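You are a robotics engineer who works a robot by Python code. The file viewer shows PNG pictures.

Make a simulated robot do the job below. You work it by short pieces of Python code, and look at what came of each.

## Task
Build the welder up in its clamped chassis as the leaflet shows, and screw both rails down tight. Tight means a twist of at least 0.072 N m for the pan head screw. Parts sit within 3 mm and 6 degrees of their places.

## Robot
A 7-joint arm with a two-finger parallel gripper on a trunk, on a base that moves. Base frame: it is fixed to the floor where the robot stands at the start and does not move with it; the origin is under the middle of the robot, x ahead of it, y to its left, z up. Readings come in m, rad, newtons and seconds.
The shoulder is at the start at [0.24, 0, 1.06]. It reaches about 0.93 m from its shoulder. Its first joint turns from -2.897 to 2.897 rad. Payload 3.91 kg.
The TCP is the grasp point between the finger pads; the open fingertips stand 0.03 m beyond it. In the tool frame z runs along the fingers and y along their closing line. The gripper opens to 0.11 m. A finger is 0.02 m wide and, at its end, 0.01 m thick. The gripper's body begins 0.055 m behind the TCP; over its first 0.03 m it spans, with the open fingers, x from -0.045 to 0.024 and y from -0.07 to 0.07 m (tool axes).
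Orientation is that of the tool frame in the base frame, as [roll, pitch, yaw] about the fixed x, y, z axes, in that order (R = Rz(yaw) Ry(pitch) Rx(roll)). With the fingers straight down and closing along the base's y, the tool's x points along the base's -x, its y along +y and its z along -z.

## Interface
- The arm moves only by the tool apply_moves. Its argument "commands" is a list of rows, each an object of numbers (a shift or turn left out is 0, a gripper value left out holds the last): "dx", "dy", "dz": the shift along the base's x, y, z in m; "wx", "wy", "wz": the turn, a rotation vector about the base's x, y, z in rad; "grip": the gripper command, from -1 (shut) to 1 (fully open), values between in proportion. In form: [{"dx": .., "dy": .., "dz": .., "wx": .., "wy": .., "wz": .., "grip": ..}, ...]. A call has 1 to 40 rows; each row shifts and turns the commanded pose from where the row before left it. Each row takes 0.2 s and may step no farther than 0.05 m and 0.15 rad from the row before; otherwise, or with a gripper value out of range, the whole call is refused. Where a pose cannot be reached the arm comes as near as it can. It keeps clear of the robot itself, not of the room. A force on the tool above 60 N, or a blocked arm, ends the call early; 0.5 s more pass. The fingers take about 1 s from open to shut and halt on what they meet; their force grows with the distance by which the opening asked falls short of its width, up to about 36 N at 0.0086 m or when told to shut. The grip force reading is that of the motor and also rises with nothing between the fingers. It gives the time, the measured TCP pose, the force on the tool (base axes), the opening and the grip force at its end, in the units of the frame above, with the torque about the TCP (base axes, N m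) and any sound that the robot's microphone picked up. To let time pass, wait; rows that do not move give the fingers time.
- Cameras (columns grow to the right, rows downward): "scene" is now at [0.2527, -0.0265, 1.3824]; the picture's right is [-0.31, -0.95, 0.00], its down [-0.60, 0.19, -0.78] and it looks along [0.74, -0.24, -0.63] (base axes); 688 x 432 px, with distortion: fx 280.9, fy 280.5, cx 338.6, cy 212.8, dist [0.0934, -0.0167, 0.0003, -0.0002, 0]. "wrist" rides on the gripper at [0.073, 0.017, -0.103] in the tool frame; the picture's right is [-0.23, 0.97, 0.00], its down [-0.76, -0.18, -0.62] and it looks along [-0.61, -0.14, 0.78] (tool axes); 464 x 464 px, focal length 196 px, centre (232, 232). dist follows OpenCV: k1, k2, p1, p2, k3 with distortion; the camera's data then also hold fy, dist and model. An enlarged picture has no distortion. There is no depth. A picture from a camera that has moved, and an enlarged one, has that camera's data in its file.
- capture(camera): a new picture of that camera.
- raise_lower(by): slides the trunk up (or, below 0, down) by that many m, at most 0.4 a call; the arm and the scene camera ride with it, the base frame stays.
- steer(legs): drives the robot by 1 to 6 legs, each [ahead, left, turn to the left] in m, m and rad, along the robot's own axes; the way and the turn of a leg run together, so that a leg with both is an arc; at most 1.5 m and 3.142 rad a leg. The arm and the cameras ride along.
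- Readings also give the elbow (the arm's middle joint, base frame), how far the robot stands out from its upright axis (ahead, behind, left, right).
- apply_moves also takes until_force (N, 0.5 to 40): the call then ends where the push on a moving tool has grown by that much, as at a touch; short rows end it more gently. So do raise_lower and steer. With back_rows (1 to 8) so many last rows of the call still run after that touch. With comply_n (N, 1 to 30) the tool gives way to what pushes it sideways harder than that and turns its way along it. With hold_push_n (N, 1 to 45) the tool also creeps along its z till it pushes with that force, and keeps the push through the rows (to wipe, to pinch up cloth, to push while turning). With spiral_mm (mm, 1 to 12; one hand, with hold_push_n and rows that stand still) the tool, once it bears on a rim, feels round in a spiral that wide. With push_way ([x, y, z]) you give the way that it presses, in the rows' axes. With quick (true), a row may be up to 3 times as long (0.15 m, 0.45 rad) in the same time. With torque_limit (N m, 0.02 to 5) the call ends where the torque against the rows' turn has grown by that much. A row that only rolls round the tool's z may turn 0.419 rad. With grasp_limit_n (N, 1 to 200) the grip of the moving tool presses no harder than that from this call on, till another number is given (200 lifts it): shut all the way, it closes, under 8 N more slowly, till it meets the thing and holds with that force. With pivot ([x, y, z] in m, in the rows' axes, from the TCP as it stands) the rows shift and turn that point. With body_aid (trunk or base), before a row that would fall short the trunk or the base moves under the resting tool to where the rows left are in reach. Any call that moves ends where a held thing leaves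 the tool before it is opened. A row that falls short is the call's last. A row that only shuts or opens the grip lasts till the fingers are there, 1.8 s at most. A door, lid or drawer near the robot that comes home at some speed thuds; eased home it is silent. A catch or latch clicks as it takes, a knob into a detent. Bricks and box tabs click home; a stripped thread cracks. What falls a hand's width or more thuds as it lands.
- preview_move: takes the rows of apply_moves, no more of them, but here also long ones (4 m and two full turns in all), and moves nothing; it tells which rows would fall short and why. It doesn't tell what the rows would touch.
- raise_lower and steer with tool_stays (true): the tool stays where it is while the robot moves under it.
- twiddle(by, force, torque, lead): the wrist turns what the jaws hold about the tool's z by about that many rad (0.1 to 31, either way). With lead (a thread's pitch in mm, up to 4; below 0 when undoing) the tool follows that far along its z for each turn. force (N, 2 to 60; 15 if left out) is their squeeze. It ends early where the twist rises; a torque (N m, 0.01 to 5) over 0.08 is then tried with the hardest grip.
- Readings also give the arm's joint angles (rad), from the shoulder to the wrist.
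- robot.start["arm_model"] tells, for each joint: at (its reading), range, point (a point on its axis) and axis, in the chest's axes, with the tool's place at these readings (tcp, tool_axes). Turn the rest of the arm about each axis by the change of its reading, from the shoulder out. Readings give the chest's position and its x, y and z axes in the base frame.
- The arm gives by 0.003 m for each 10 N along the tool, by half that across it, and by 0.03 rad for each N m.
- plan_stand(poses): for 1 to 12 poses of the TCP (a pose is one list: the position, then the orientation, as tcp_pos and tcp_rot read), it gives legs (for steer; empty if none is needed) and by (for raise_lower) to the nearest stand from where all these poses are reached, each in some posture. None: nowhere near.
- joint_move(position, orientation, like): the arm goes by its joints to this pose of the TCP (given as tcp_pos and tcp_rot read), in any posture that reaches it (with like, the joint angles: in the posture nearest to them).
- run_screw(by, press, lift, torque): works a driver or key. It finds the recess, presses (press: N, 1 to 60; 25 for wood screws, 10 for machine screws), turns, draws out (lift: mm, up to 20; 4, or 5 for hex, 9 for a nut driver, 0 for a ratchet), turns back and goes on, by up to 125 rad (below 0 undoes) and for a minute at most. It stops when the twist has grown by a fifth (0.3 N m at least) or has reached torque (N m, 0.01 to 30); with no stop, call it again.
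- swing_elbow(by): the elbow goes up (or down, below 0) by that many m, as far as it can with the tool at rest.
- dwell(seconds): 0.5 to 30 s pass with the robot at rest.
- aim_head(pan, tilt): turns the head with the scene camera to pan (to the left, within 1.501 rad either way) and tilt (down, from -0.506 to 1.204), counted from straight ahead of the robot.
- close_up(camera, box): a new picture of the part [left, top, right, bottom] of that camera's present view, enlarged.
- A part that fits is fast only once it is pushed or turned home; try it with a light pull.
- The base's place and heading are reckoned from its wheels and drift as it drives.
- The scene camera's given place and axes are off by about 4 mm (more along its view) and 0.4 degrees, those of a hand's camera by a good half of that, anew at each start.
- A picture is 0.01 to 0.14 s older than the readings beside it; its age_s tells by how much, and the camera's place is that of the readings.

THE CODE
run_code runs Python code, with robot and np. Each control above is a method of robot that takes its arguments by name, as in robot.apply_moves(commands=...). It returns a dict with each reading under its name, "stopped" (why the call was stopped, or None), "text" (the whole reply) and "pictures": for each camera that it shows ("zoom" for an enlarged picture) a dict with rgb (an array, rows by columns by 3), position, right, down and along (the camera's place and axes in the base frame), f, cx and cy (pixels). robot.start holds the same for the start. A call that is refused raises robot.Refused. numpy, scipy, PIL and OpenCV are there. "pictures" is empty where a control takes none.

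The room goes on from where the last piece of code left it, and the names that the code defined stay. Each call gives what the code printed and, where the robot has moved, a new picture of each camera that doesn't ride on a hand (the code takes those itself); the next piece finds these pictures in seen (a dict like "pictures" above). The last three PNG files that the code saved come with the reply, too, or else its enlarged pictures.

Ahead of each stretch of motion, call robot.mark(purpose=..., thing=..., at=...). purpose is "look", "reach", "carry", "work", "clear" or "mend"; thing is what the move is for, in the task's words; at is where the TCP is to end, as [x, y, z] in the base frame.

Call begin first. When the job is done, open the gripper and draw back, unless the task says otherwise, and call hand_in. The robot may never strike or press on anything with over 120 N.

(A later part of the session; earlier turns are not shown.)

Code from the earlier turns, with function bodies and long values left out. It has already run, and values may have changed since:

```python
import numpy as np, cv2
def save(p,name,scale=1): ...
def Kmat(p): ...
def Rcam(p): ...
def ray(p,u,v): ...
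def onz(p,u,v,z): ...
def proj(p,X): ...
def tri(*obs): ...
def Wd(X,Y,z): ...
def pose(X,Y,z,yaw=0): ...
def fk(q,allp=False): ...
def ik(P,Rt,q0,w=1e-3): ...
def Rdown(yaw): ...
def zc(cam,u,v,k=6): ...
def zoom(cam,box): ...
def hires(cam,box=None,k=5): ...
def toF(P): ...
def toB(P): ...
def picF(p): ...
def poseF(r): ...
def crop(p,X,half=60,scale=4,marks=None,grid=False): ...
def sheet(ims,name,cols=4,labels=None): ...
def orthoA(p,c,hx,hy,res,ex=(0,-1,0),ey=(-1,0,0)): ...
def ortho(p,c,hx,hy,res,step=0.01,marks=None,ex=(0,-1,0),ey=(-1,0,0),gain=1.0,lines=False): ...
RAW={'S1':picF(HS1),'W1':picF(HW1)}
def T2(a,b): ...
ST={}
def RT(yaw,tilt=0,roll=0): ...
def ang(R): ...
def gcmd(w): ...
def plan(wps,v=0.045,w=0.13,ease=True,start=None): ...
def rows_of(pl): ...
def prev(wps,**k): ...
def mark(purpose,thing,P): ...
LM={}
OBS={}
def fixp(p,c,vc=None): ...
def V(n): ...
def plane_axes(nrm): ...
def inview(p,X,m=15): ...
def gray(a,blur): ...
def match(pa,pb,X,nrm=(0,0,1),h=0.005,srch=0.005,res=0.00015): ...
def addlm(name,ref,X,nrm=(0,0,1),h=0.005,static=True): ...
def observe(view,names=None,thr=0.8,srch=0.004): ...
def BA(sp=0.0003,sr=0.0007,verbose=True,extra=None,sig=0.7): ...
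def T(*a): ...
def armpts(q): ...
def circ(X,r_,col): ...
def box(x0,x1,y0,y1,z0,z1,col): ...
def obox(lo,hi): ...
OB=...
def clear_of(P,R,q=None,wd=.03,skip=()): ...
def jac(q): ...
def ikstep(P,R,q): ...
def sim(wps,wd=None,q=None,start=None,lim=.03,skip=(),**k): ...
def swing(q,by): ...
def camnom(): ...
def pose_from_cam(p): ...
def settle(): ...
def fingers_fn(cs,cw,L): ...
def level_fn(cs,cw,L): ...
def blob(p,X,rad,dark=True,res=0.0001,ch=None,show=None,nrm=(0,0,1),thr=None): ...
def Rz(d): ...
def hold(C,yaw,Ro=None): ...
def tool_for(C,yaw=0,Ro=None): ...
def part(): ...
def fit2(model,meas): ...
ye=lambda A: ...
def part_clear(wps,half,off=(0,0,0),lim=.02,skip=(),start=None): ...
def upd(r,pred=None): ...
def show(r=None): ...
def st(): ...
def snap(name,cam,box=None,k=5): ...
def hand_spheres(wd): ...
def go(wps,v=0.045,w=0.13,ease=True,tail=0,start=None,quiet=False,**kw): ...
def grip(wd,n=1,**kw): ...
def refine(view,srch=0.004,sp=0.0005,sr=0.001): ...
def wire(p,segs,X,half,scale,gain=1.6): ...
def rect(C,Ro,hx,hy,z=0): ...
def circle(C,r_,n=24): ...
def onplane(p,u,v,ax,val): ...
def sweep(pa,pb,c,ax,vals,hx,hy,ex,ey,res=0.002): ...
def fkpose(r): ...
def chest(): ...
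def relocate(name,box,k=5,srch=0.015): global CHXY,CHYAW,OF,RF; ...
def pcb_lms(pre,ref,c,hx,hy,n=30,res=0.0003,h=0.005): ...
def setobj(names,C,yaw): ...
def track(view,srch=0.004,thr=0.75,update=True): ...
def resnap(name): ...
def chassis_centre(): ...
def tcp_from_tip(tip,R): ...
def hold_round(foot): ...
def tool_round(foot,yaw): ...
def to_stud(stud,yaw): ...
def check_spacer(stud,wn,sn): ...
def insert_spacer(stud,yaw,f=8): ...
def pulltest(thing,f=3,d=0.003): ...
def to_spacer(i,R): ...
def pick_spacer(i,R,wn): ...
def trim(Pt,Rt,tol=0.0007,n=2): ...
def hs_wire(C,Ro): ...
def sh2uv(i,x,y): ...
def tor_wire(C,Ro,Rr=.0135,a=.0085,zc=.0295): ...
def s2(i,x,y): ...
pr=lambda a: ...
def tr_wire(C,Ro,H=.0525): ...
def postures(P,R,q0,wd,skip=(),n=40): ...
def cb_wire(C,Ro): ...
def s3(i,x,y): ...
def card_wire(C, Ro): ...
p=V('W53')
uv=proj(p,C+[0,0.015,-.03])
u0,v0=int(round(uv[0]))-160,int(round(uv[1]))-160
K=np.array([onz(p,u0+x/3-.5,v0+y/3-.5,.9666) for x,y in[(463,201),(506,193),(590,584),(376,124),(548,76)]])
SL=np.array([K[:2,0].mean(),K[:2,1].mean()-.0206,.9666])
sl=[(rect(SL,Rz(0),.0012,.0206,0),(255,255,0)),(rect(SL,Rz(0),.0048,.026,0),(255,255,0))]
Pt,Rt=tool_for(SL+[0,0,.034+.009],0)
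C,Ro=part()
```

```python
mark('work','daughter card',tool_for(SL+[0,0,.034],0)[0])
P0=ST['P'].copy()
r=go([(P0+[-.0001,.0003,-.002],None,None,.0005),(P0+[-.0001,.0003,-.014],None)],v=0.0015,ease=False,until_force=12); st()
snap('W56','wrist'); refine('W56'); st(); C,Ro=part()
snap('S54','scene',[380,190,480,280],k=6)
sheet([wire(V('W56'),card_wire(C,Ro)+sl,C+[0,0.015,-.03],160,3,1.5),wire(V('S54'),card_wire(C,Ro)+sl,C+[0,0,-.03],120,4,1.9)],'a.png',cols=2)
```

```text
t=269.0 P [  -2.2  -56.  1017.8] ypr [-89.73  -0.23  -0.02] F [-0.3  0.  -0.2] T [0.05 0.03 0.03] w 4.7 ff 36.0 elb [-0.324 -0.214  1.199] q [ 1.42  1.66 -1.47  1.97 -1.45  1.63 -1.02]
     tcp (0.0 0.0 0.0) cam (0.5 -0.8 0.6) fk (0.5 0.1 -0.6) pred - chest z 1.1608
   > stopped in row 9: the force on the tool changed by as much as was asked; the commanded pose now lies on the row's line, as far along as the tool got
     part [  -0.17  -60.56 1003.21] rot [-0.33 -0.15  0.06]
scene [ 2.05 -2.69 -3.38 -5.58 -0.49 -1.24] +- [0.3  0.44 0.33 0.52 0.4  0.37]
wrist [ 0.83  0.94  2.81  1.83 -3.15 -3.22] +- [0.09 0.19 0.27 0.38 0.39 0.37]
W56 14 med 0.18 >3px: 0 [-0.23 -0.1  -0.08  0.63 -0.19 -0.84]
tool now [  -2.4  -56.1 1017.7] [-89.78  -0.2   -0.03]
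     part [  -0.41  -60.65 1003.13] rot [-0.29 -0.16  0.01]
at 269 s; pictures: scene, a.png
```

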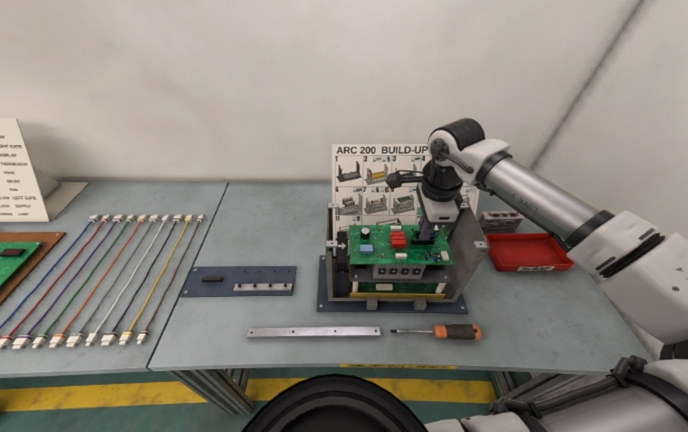

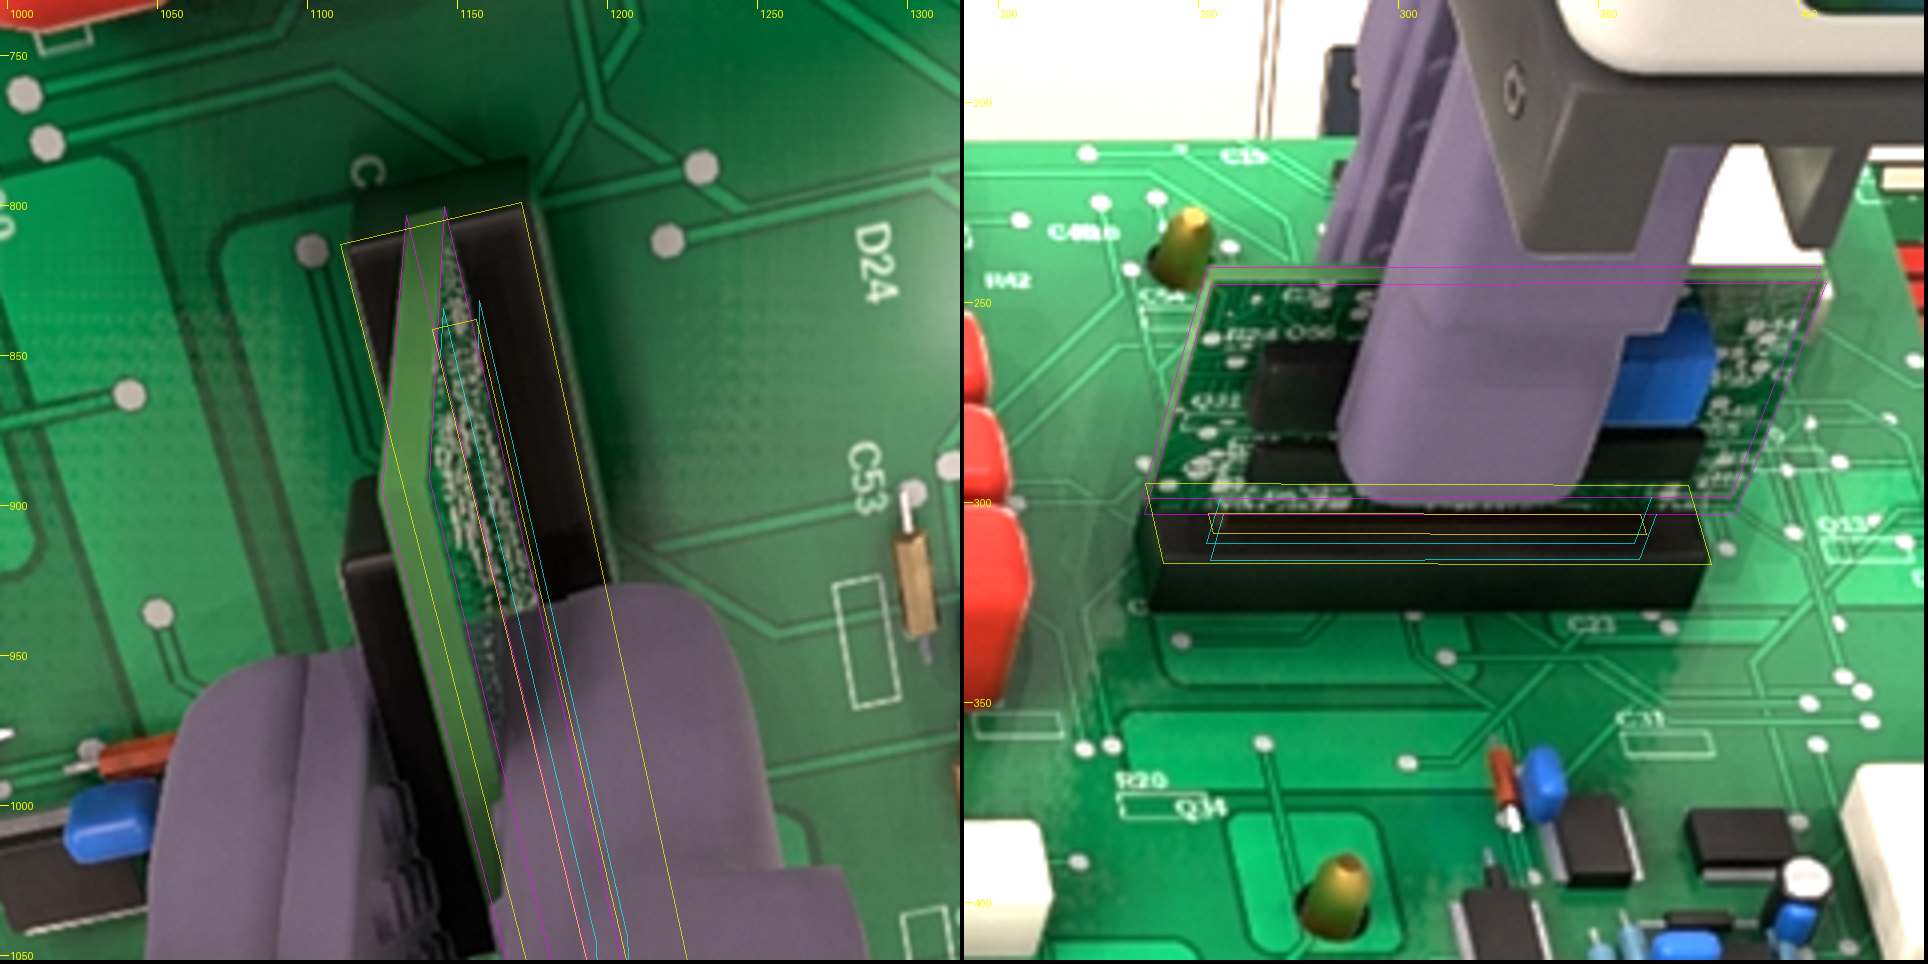

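```python
ST['cmd']=None;P0=ST['P'].copy()
r=go([(P0+[0,0,-.011],None)],v=0.002,ease=False,until_force=25); st()
snap('W57','wrist'); refine('W57'); st(); C,Ro=part()
snap('S55','scene',[380,190,480,280],k=6)
sheet([wire(V('W57'),card_wire(C,Ro)+sl,C+[0,0.015,-.03],160,3,1.5),wire(V('S55'),card_wire(C,Ro)+sl,C+[0,0,-.03],120,4,1.9)],'a.png',cols=2)
```

```text
t=270.4 P [  -3.7  -55.8 1014.3] ypr [-89.81  -0.29   0.12] F [ 0.4 -2.5 15.4] T [-0.04 -0.05 -0.01] w 4.7 ff 35.9 elb [-0.323 -0.218  1.197] q [ 1.42  1.66 -1.48  1.97 -1.46  1.63 -1.01]
     tcp (-0.3 0.0 0.0) cam (0.2 0.0 0.1) fk (0.5 -0.5 -0.6) pred - chest z 1.1616
   > heard: snap
     part [ -1.77 -60.35 999.71] rot [-0.39 -0.01 -0.02]
scene [ 2.02 -2.67 -3.39 -5.58 -0.46 -1.22] +- [0.3  0.44 0.33 0.52 0.4  0.37]
wrist [ 0.82  0.94  2.82  1.85 -3.16 -3.16] +- [0.09 0.19 0.27 0.38 0.39 0.37]
W57 13 med 0.19 >3px: 0 [ 0.58 -0.17 -0.08  0.37 -0.28 -0.33]
tool now [  -3.1  -56.  1014.2] [-89.83  -0.27   0.1 ]
     part [ -1.19 -60.51 999.63] rot [-0.37 -0.03 -0.04]
at 270 s; pictures: scene, a.png
```

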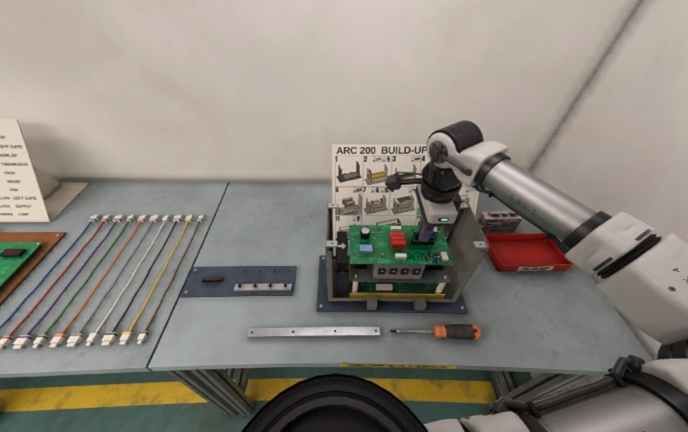

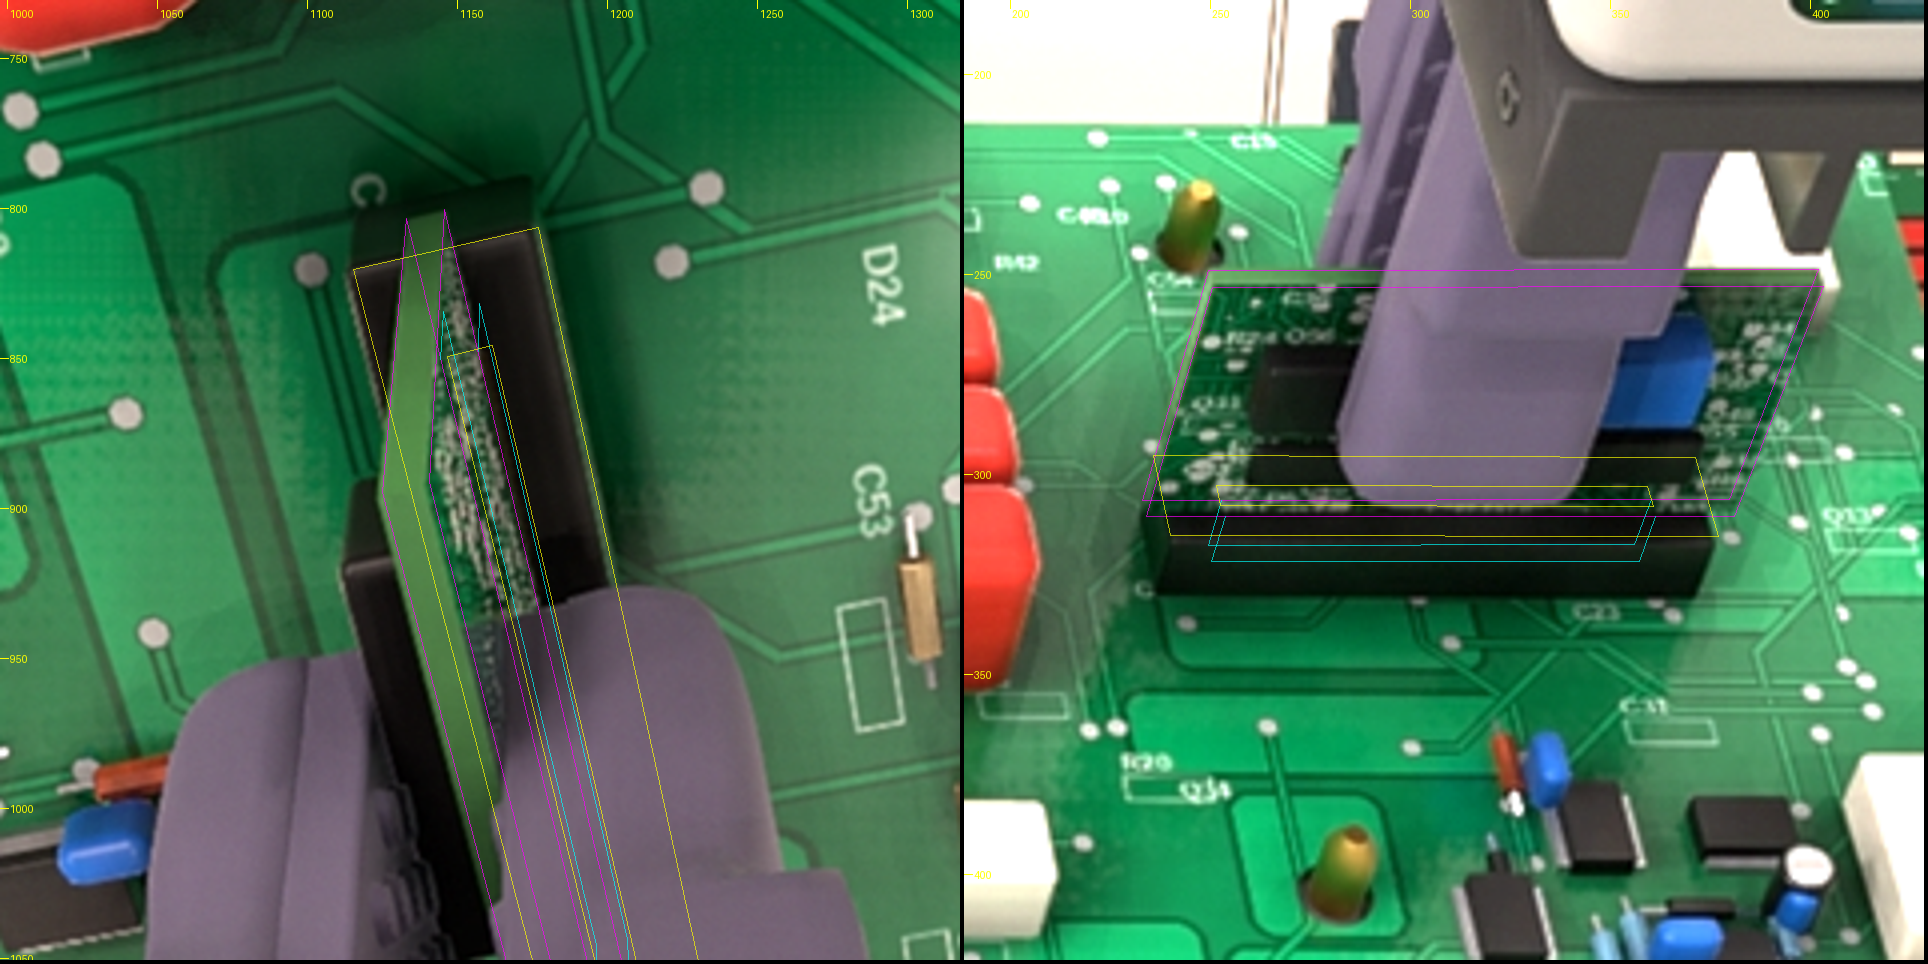

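```python
print(ST['cmd'][0])
r=go([(ST['cmd'][0]+[0,0,.0095],ST['cmd'][1])],v=0.0025,tail=2); st()
snap('W58','wrist',[150,100,330,260]); C,Ro=part()
snap('S56','scene',[380,190,480,280],k=6)
sheet([wire(V('W58'),card_wire(C,Ro)+sl,C+[0,0.015,-.03],160,3,1.5),wire(V('S56'),card_wire(C,Ro)+sl,C+[0,0,-.03],120,4,1.9)],'a.png',cols=2)
```

```text
[-0.0024 -0.0561  1.0067]
t=272.1 P [  -1.7  -55.8 1016.7] ypr [-89.81  -0.36   0.38] F [ 0.4  0.3 -2.5] T [-0.11 -0.    0.02] w 4.7 ff 35.7 elb [-0.324 -0.219  1.2  ] q [ 1.42  1.67 -1.48  1.97 -1.45  1.63 -1.01]
     tcp (0.0 0.0 -0.7) cam (-0.1 -0.1 0.0) fk (0.6 0.1 -0.3) pred - chest z 1.1607
   > mean force: [-0.12, 0.21, -2.04]
     part [   0.17  -60.36 1002.13] rot [-0.46  0.25 -0.02]
at 272 s; pictures: scene, a.png
```

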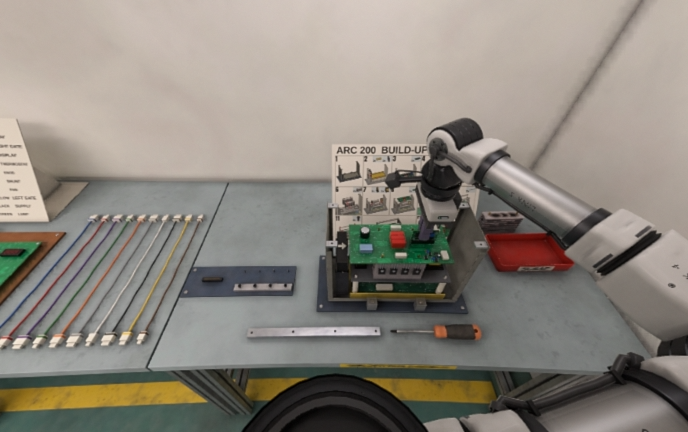

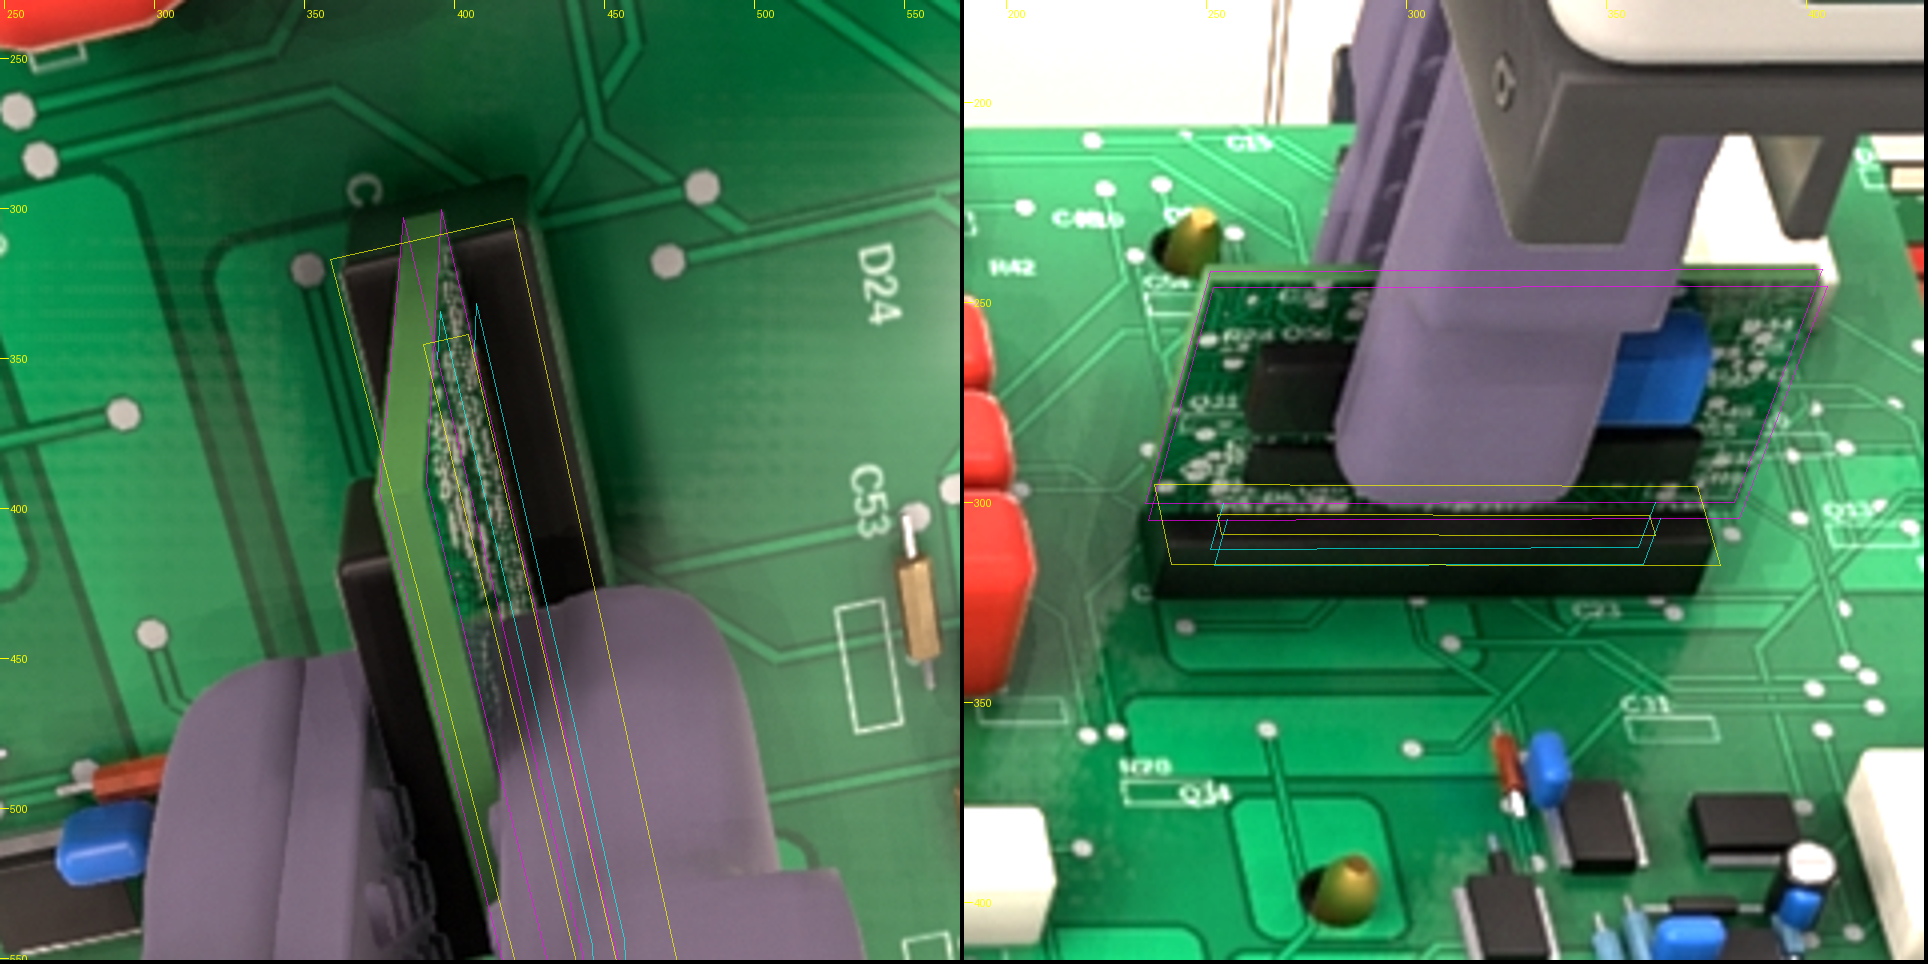

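```python
base=ST['cmd'] or (ST['P'],ST['R'])
r=go([(base[0]+[0,0,-.0032],base[1])],v=0.0025,tail=1); st()
print({n:np.round(LM[n]['X']*1e3,1) for n in LM if n in('r1','r2','r3','r4') or n.startswith('tab')})
ims=[];lab=[]
for n in('W36','W37','W38'): ims.append(ortho(V(n),(.391,.025,.7897),.024,.024,.0001,step=.005,gain=1.1));lab.append(n)
ims.append(ortho(V('W33'),(.391,.025,.7897),.024,.024,.0001,step=.005,gain=1.1));lab.append('W33')
def near(X,k=4,cam='W',m=40):
    c=[(np.linalg.norm(X-V(n)['position'])/V(n)['f'],n) for n in RAW if n[0] in cam and inview(V(n),X,m)];c.sort();return [n for _,n in c[:k]]
for key in('r1','r4'):
    X=LM[key]['X'];ns=near(X,12);print(key,ns)
    for n in ns[:4]: ims.append(ortho(V(n),X,.024,.024,.0001,step=.005,gain=1.1));lab.append(n)
sheet(ims,'a.png',4,lab)
```

```text
t=273.0 P [  -2.3  -56.5 1014.3] ypr [-89.83  -0.01   0.44] F [ 0.2 -0.2 -0.3] T [ 0.05 -0.   -0.04] w 4.7 ff 36.3 elb [-0.322 -0.217  1.198] q [ 1.42  1.66 -1.48  1.97 -1.45  1.63 -1.02]
     tcp (-0.9 -1.0 0.1) cam (0.1 0.3 0.5) fk (0.6 -0.4 -0.4) pred (-0.1 0.4 -1.3) chest z 1.1607
     part [ -0.46 -61.   999.68] rot [-0.1   0.31 -0.04]
{'tabFL': array([ -54.8,  145.3, 1026.1]), 'tabFR': array([ -54.2, -148.7, 1026.1]), 'tabBR': array([  54.6, -149. , 1026.1]), 'r1': array([-136. ,  336.8,  789.7]), 'r2': array([-134.7,  240.1,  789.9]), 'r3': array([-134.4,  139.8,  789.8]), 'r4': array([-133. ,   42.9,  789.7]), 'tabBL': array([  54.7,  144.5, 1025.8])}
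r1 ['W43', 'W30', 'W51', 'W48', 'W47', 'W9', 'W45', 'W42', 'W2', 'W50', 'W49', 'W35']
r4 ['W5', 'W14', 'W20', 'W29', 'W40', 'W32', 'W46', 'W45', 'W43', 'W35', 'W57', 'W56']
at 273 s; pictures: scene, a.png
```

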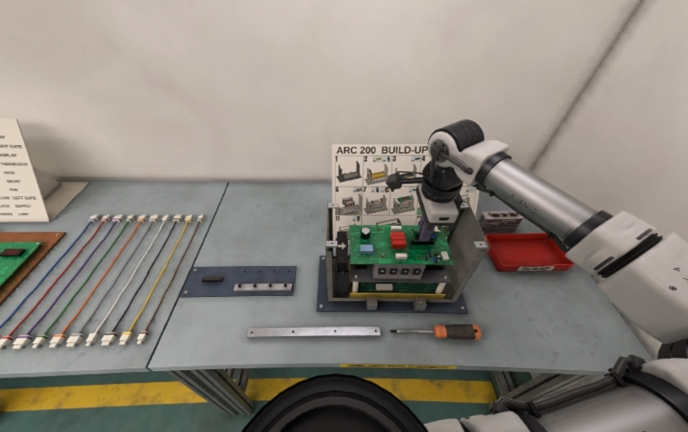

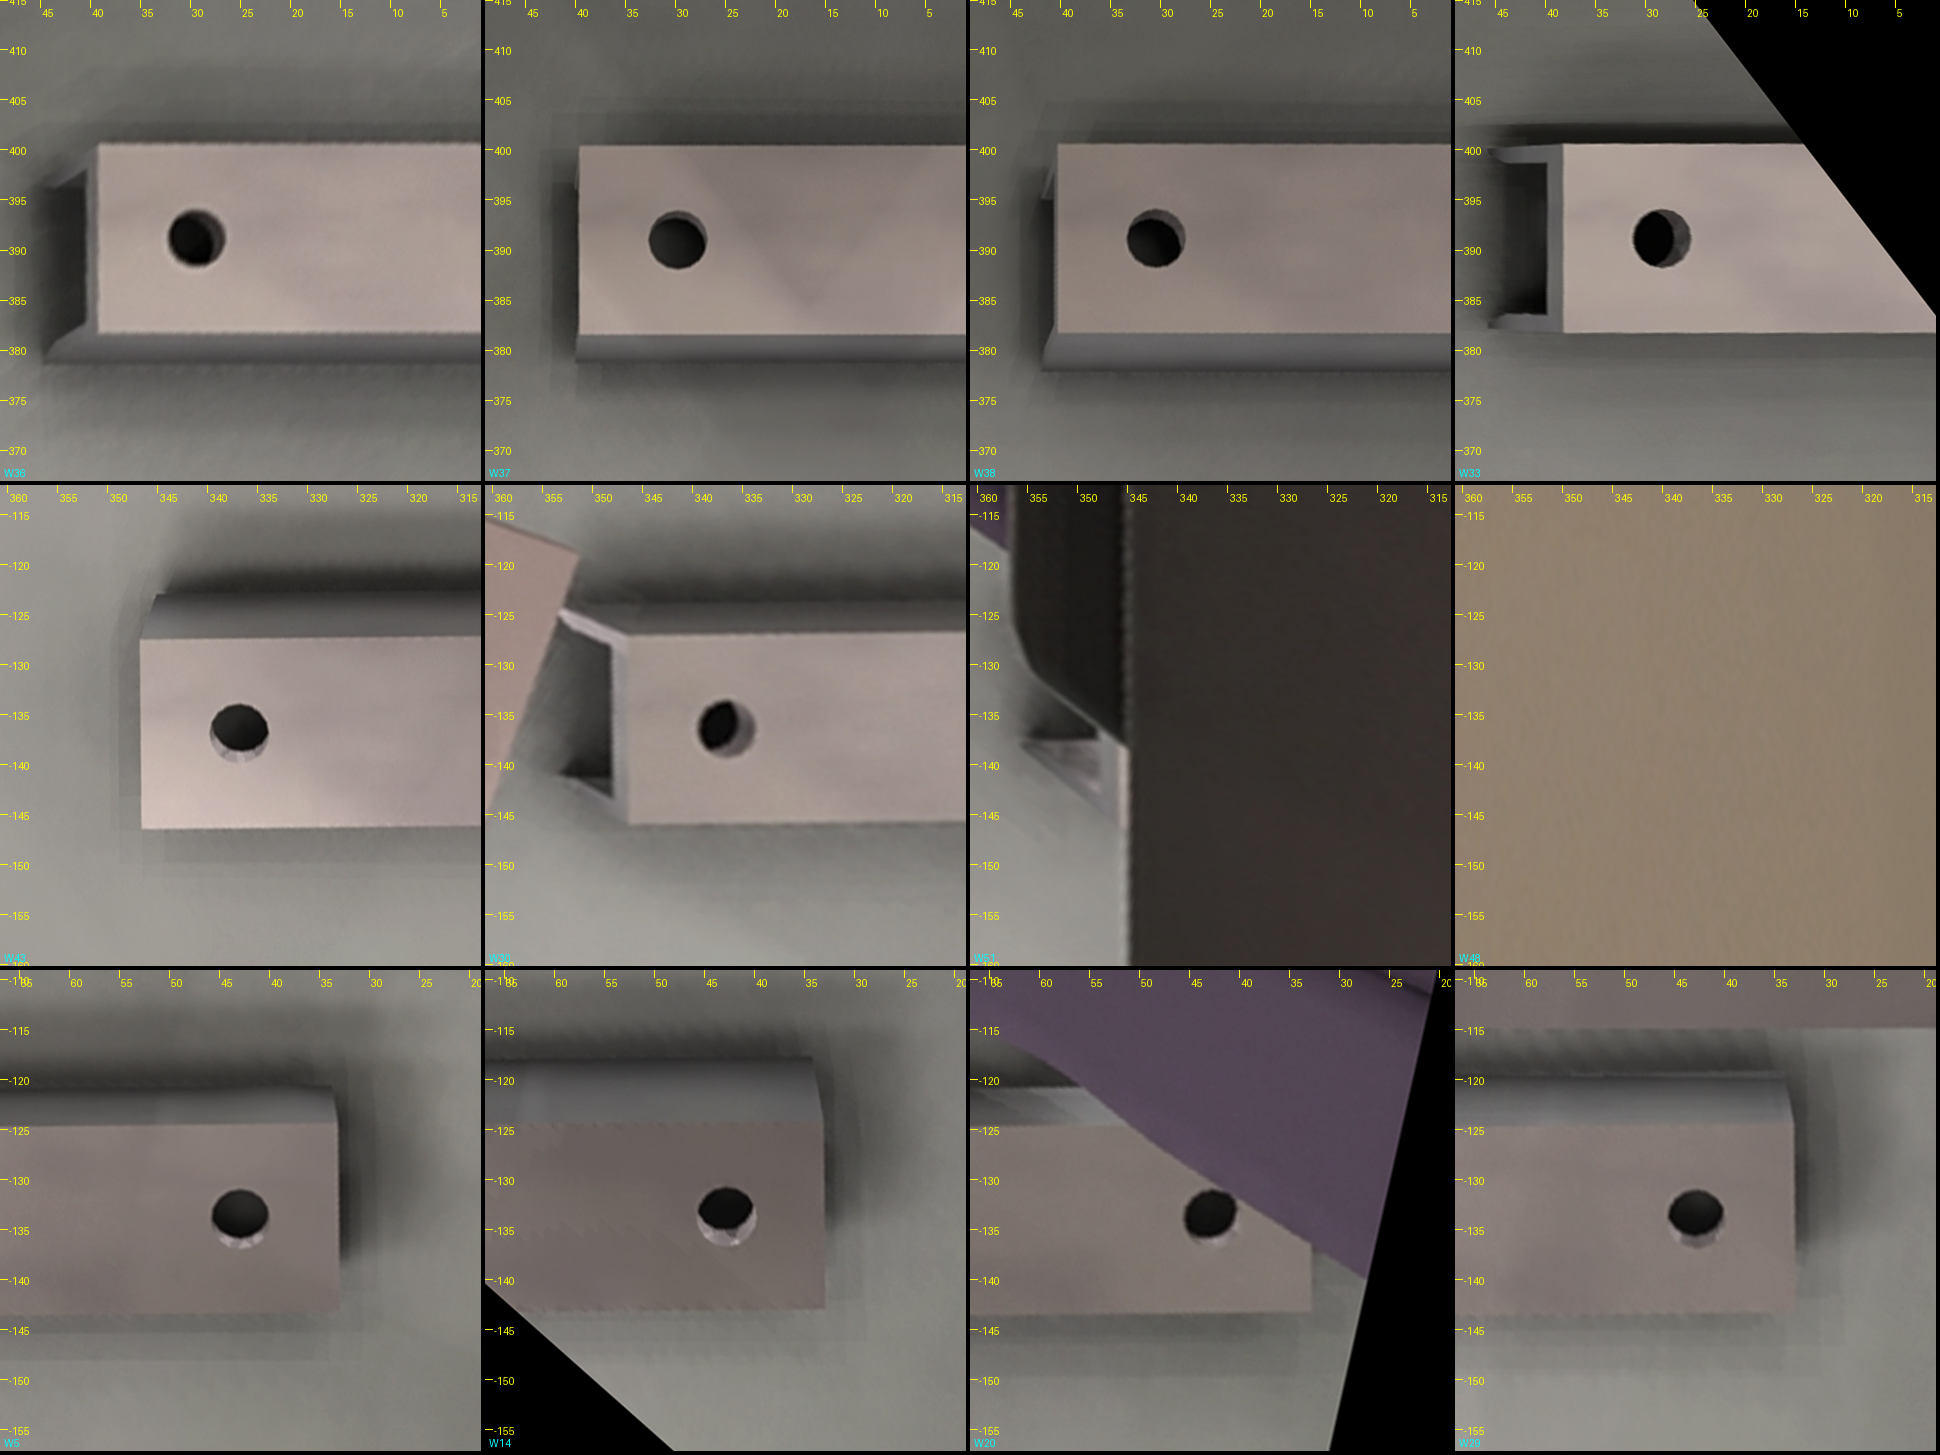

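```python
snap('S57','scene',[310,190,510,290],k=6); observe('S57')
ims=[];lab=[]
for key,ns in(('tabFL',('W9','W42','S57','S42')),('tabBL',('W9','W42','S57','S42')),('tabFR',('W1','S13','S57','S42')),('tabBR',('W1','S13','S45','S2'))):
    X=LM[key]['X'];print(key,near(X,14),[k[0] for k in OBS if k[1]==key])
    for n in ns: ims.append(ortho(V(n),X,.019,.016,.00008,step=.005,gain=1.1,marks=[X]));lab.append(key+n)
sheet(ims,'a.png',4,lab)
```

```text
tabFL ['W9', 'W45', 'W50', 'W49', 'W35', 'W42', 'W1'] ['S1', 'S2', 'W1', 'S5', 'S8', 'S9', 'W9', 'S10', 'S15', 'S19', 'S20', 'S21', 'S22', 'S26', 'S27', 'S28', 'S32', 'S33', 'S35', 'S42', 'S45', 'S57']
tabBL ['W9', 'W35', 'W42', 'W1'] ['S1', 'S2', 'S7', 'W9', 'S15', 'S26', 'S30', 'S35', 'S42', 'S45', 'S57']
tabFR ['W40', 'W57', 'W56', 'W53', 'W55', 'W54', 'W1', 'W10', 'W42'] ['S1', 'S2', 'W1', 'W10', 'S13', 'S15', 'S17', 'S18', 'S26', 'S42', 'S57']
tabBR ['W40', 'W57', 'W56', 'W55', 'W53', 'W54', 'W10', 'W1', 'W42'] ['S1', 'S2', 'W1', 'W10', 'S13', 'S14', 'S15', 'S20', 'S26', 'S35', 'S45', 'S57']
at 273 s; pictures: a.png
```

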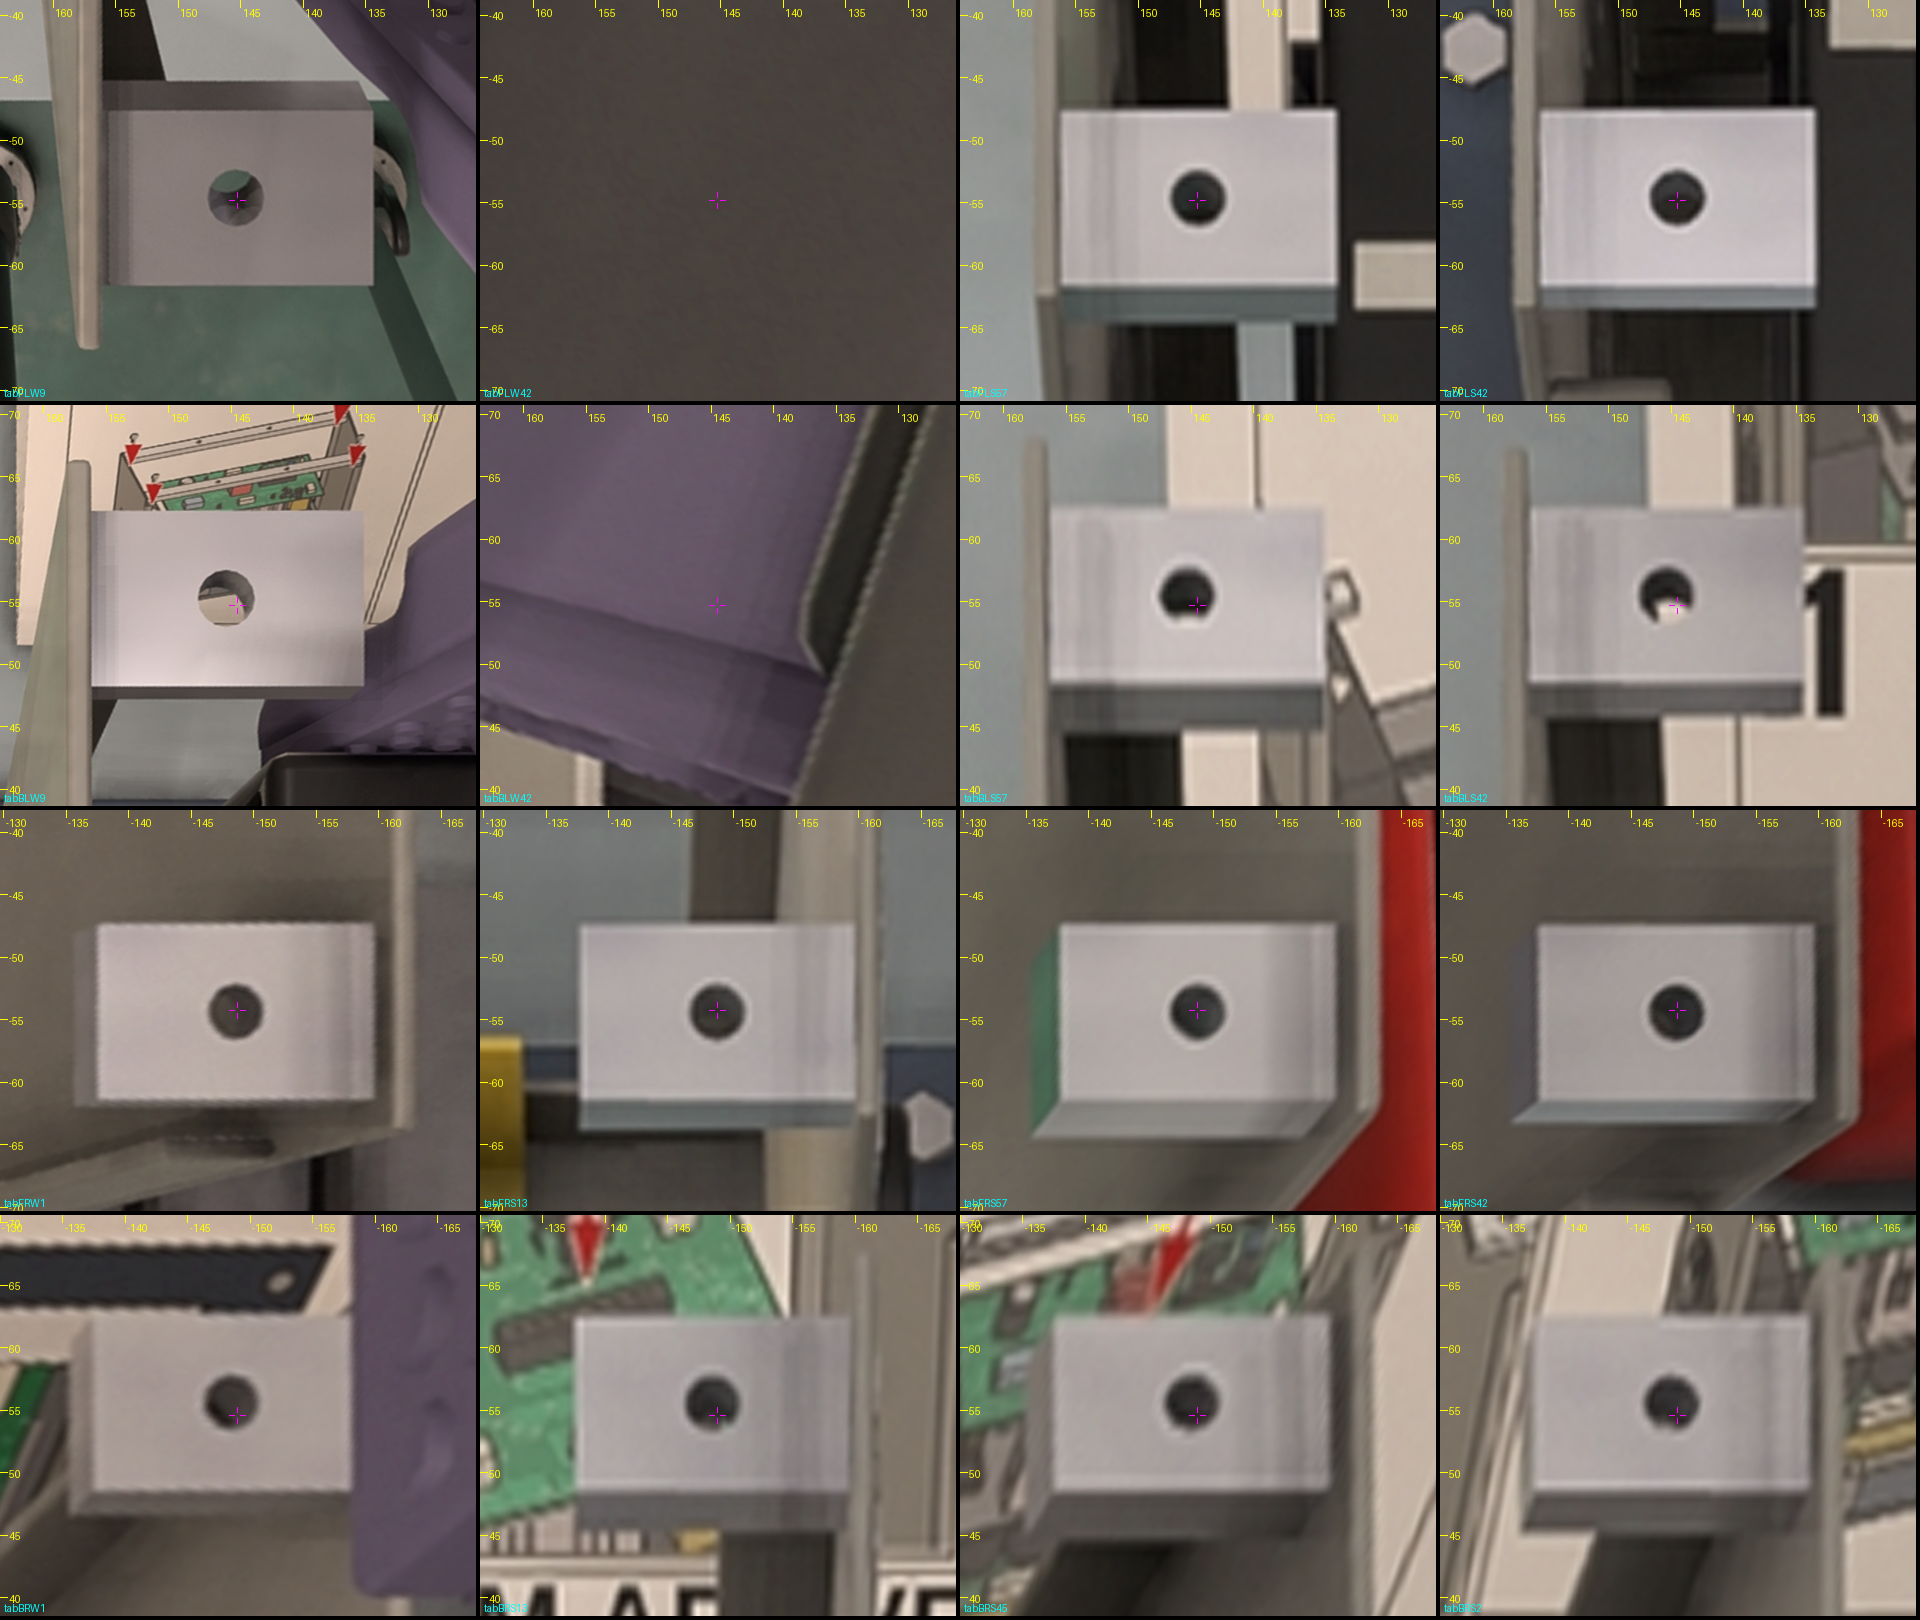

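```python
TAB=dict(FL=np.array([-.0546,.1454,1.026]),BL=np.array([.0554,.1454,1.026]),FR=np.array([-.0544,-.1486,1.026]),BR=np.array([.0556,-.1486,1.026]))
def rail_wire(C,Ro):  # C: middle of the top face
    f=lambda a:C+np.array(a)@Ro.T
    return [(f([[-.0095,-.157,z],[.0095,-.157,z],[.0095,.157,z],[-.0095,.157,z],[-.0095,-.157,z]]),col) for z,col in((0,(255,0,255)),(-.0096,(0,255,255)))]+[(circle(f([0,y,0]),.0029),(255,0,255)) for y in(-.147,-.05,.05,.147)]
R1=np.array([-.13525,.18985,.7897]);y1=.565
OB['card']=obox((-.007,-.089,.96),(.001,-.032,1.001))
Rg=RT(-90+y1,12);tip=R1+Rz(y1)@[0,.055,0];tip[2]=.7835;Pg=tcp_from_tip(tip,Rg)
P0=ST['P'].copy()
wps=[(P0+[0,0,.04],None,.02,.015),((-.02,.0,1.11),RT(-90,3),.03,.04),((-.10,.20,1.115),RT(-90,8),.034,.05),((Pg[0],Pg[1]+.01,1.0),Rg,.034,.04),(Pg+[0,0.003,.04],Rg)]
q=sim(wps+[(Pg,Rg)],wd=.02,skip=('cboard','card'),lim=.04);prev(wps+[(Pg,Rg)])
```

```text
sim: ikerr 0.0000 q [ 0.95  1.55 -2.08  2.42 -1.97  1.05 -0.04] elb [-0.178 -0.141  1.136] | finger-bench 2@100%, finger-hsF 19@0%, finger-hsB 21@0%, wrist-flFL 27@100%, wrist-wallL 27@100%, forearm-wallL 29@100%, forearm-flFL 29@100%, wrist-tabFL 31@100%, forearm-tabFL 33@100%, body-wallL 38@100%, body-flFL 39@100%
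16 rows: every row is in reach
at 273 s; pictures: scene
```

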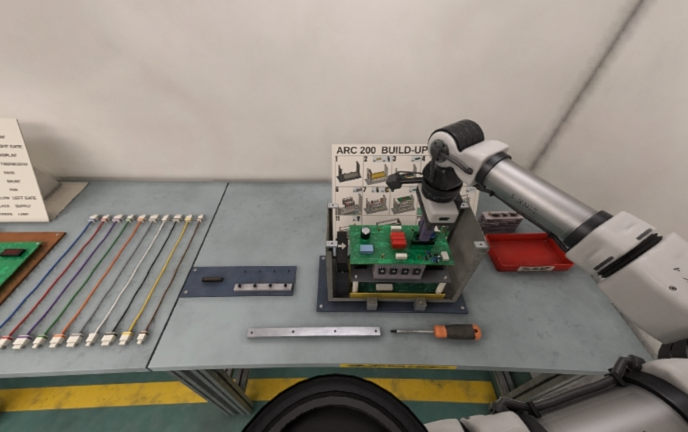

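```python
mark('clear','daughter card',P0+[0,0,.08])
grip(.018); ST['cmd']=None
mark('reach','rail',Pg)
r=go(wps,v=.04,tail=1)
sim([(Pg,Rg)],lim=.04)
snap('W59','wrist'); refine('W59'); p=V('W59')
snap('S58','scene',[180,190,510,360]);
sheet([wire(p,rail_wire(R1,Rz(y1)),(1160,700),700,.65,1.2),wire(V('S58'),[],(0,-.02,.96),300,1.5,1.4)],'a.png',2)
```

```text
t=273.8 P [  -2.3  -56.6 1014.4] ypr [-89.84   0.     0.44] F [-1.1 -0.4 -0.3] T [ 0.01 -0.02 -0.05] w 17.9 ff 0.1 elb [-0.322 -0.217  1.198] q [ 1.42  1.66 -1.48  1.97 -1.45  1.63 -1.02]
     tcp (-0.8 -1.0 0.0) cam (0.1 0.3 0.5) fk (0.6 -0.3 -0.4) pred (-0.0 0.1 -0.0) chest z 1.1607
   > mean force: [0.09, 0.38, -0.39]
t=277.6 P [-135.7  243.4  852.5] ypr [-89.66  11.78  -0.02] F [ 0.3 -0.4  0.1] T [-0.02  0.04  0.01] w 33.9 ff 0.0 elb [-0.178 -0.141  1.157] q [ 0.95  1.6  -1.97  2.46 -1.86  1.1  -0.04]
     tcp (0.5 -0.1 0.2) cam (0.0 0.5 -1.0) fk (0.5 -0.2 -0.6) pred (-0.1 -1.8 0.3) chest z 1.1607
sim: ikerr 0.0000 q [ 0.95  1.55 -2.07  2.42 -1.97  1.06 -0.05] elb [-0.179 -0.142  1.135] | finger-bench 2@100%, wrist-flFL 27@100%, wrist-wallL 27@100%, forearm-wallL 29@100%, forearm-flFL 30@100%, wrist-tabFL 31@100%, forearm-tabFL 33@100%, body-wallL 38@100%, body-flFL 39@100%
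scene [ 2.01 -2.66 -3.4  -5.57 -0.45 -1.23] +- [0.3  0.43 0.32 0.51 0.39 0.36]
wrist [ 0.82  0.94  2.82  1.85 -3.16 -3.18] +- [0.09 0.19 0.27 0.38 0.39 0.37]
W59 3 med 0.52 >3px: 0 [0.14 0.02 0.15 0.18 0.07 0.43]
tool now [-135.5  243.4  852.7] [-89.64  11.79  -0.01]
at 278 s; pictures: scene, a.png
```

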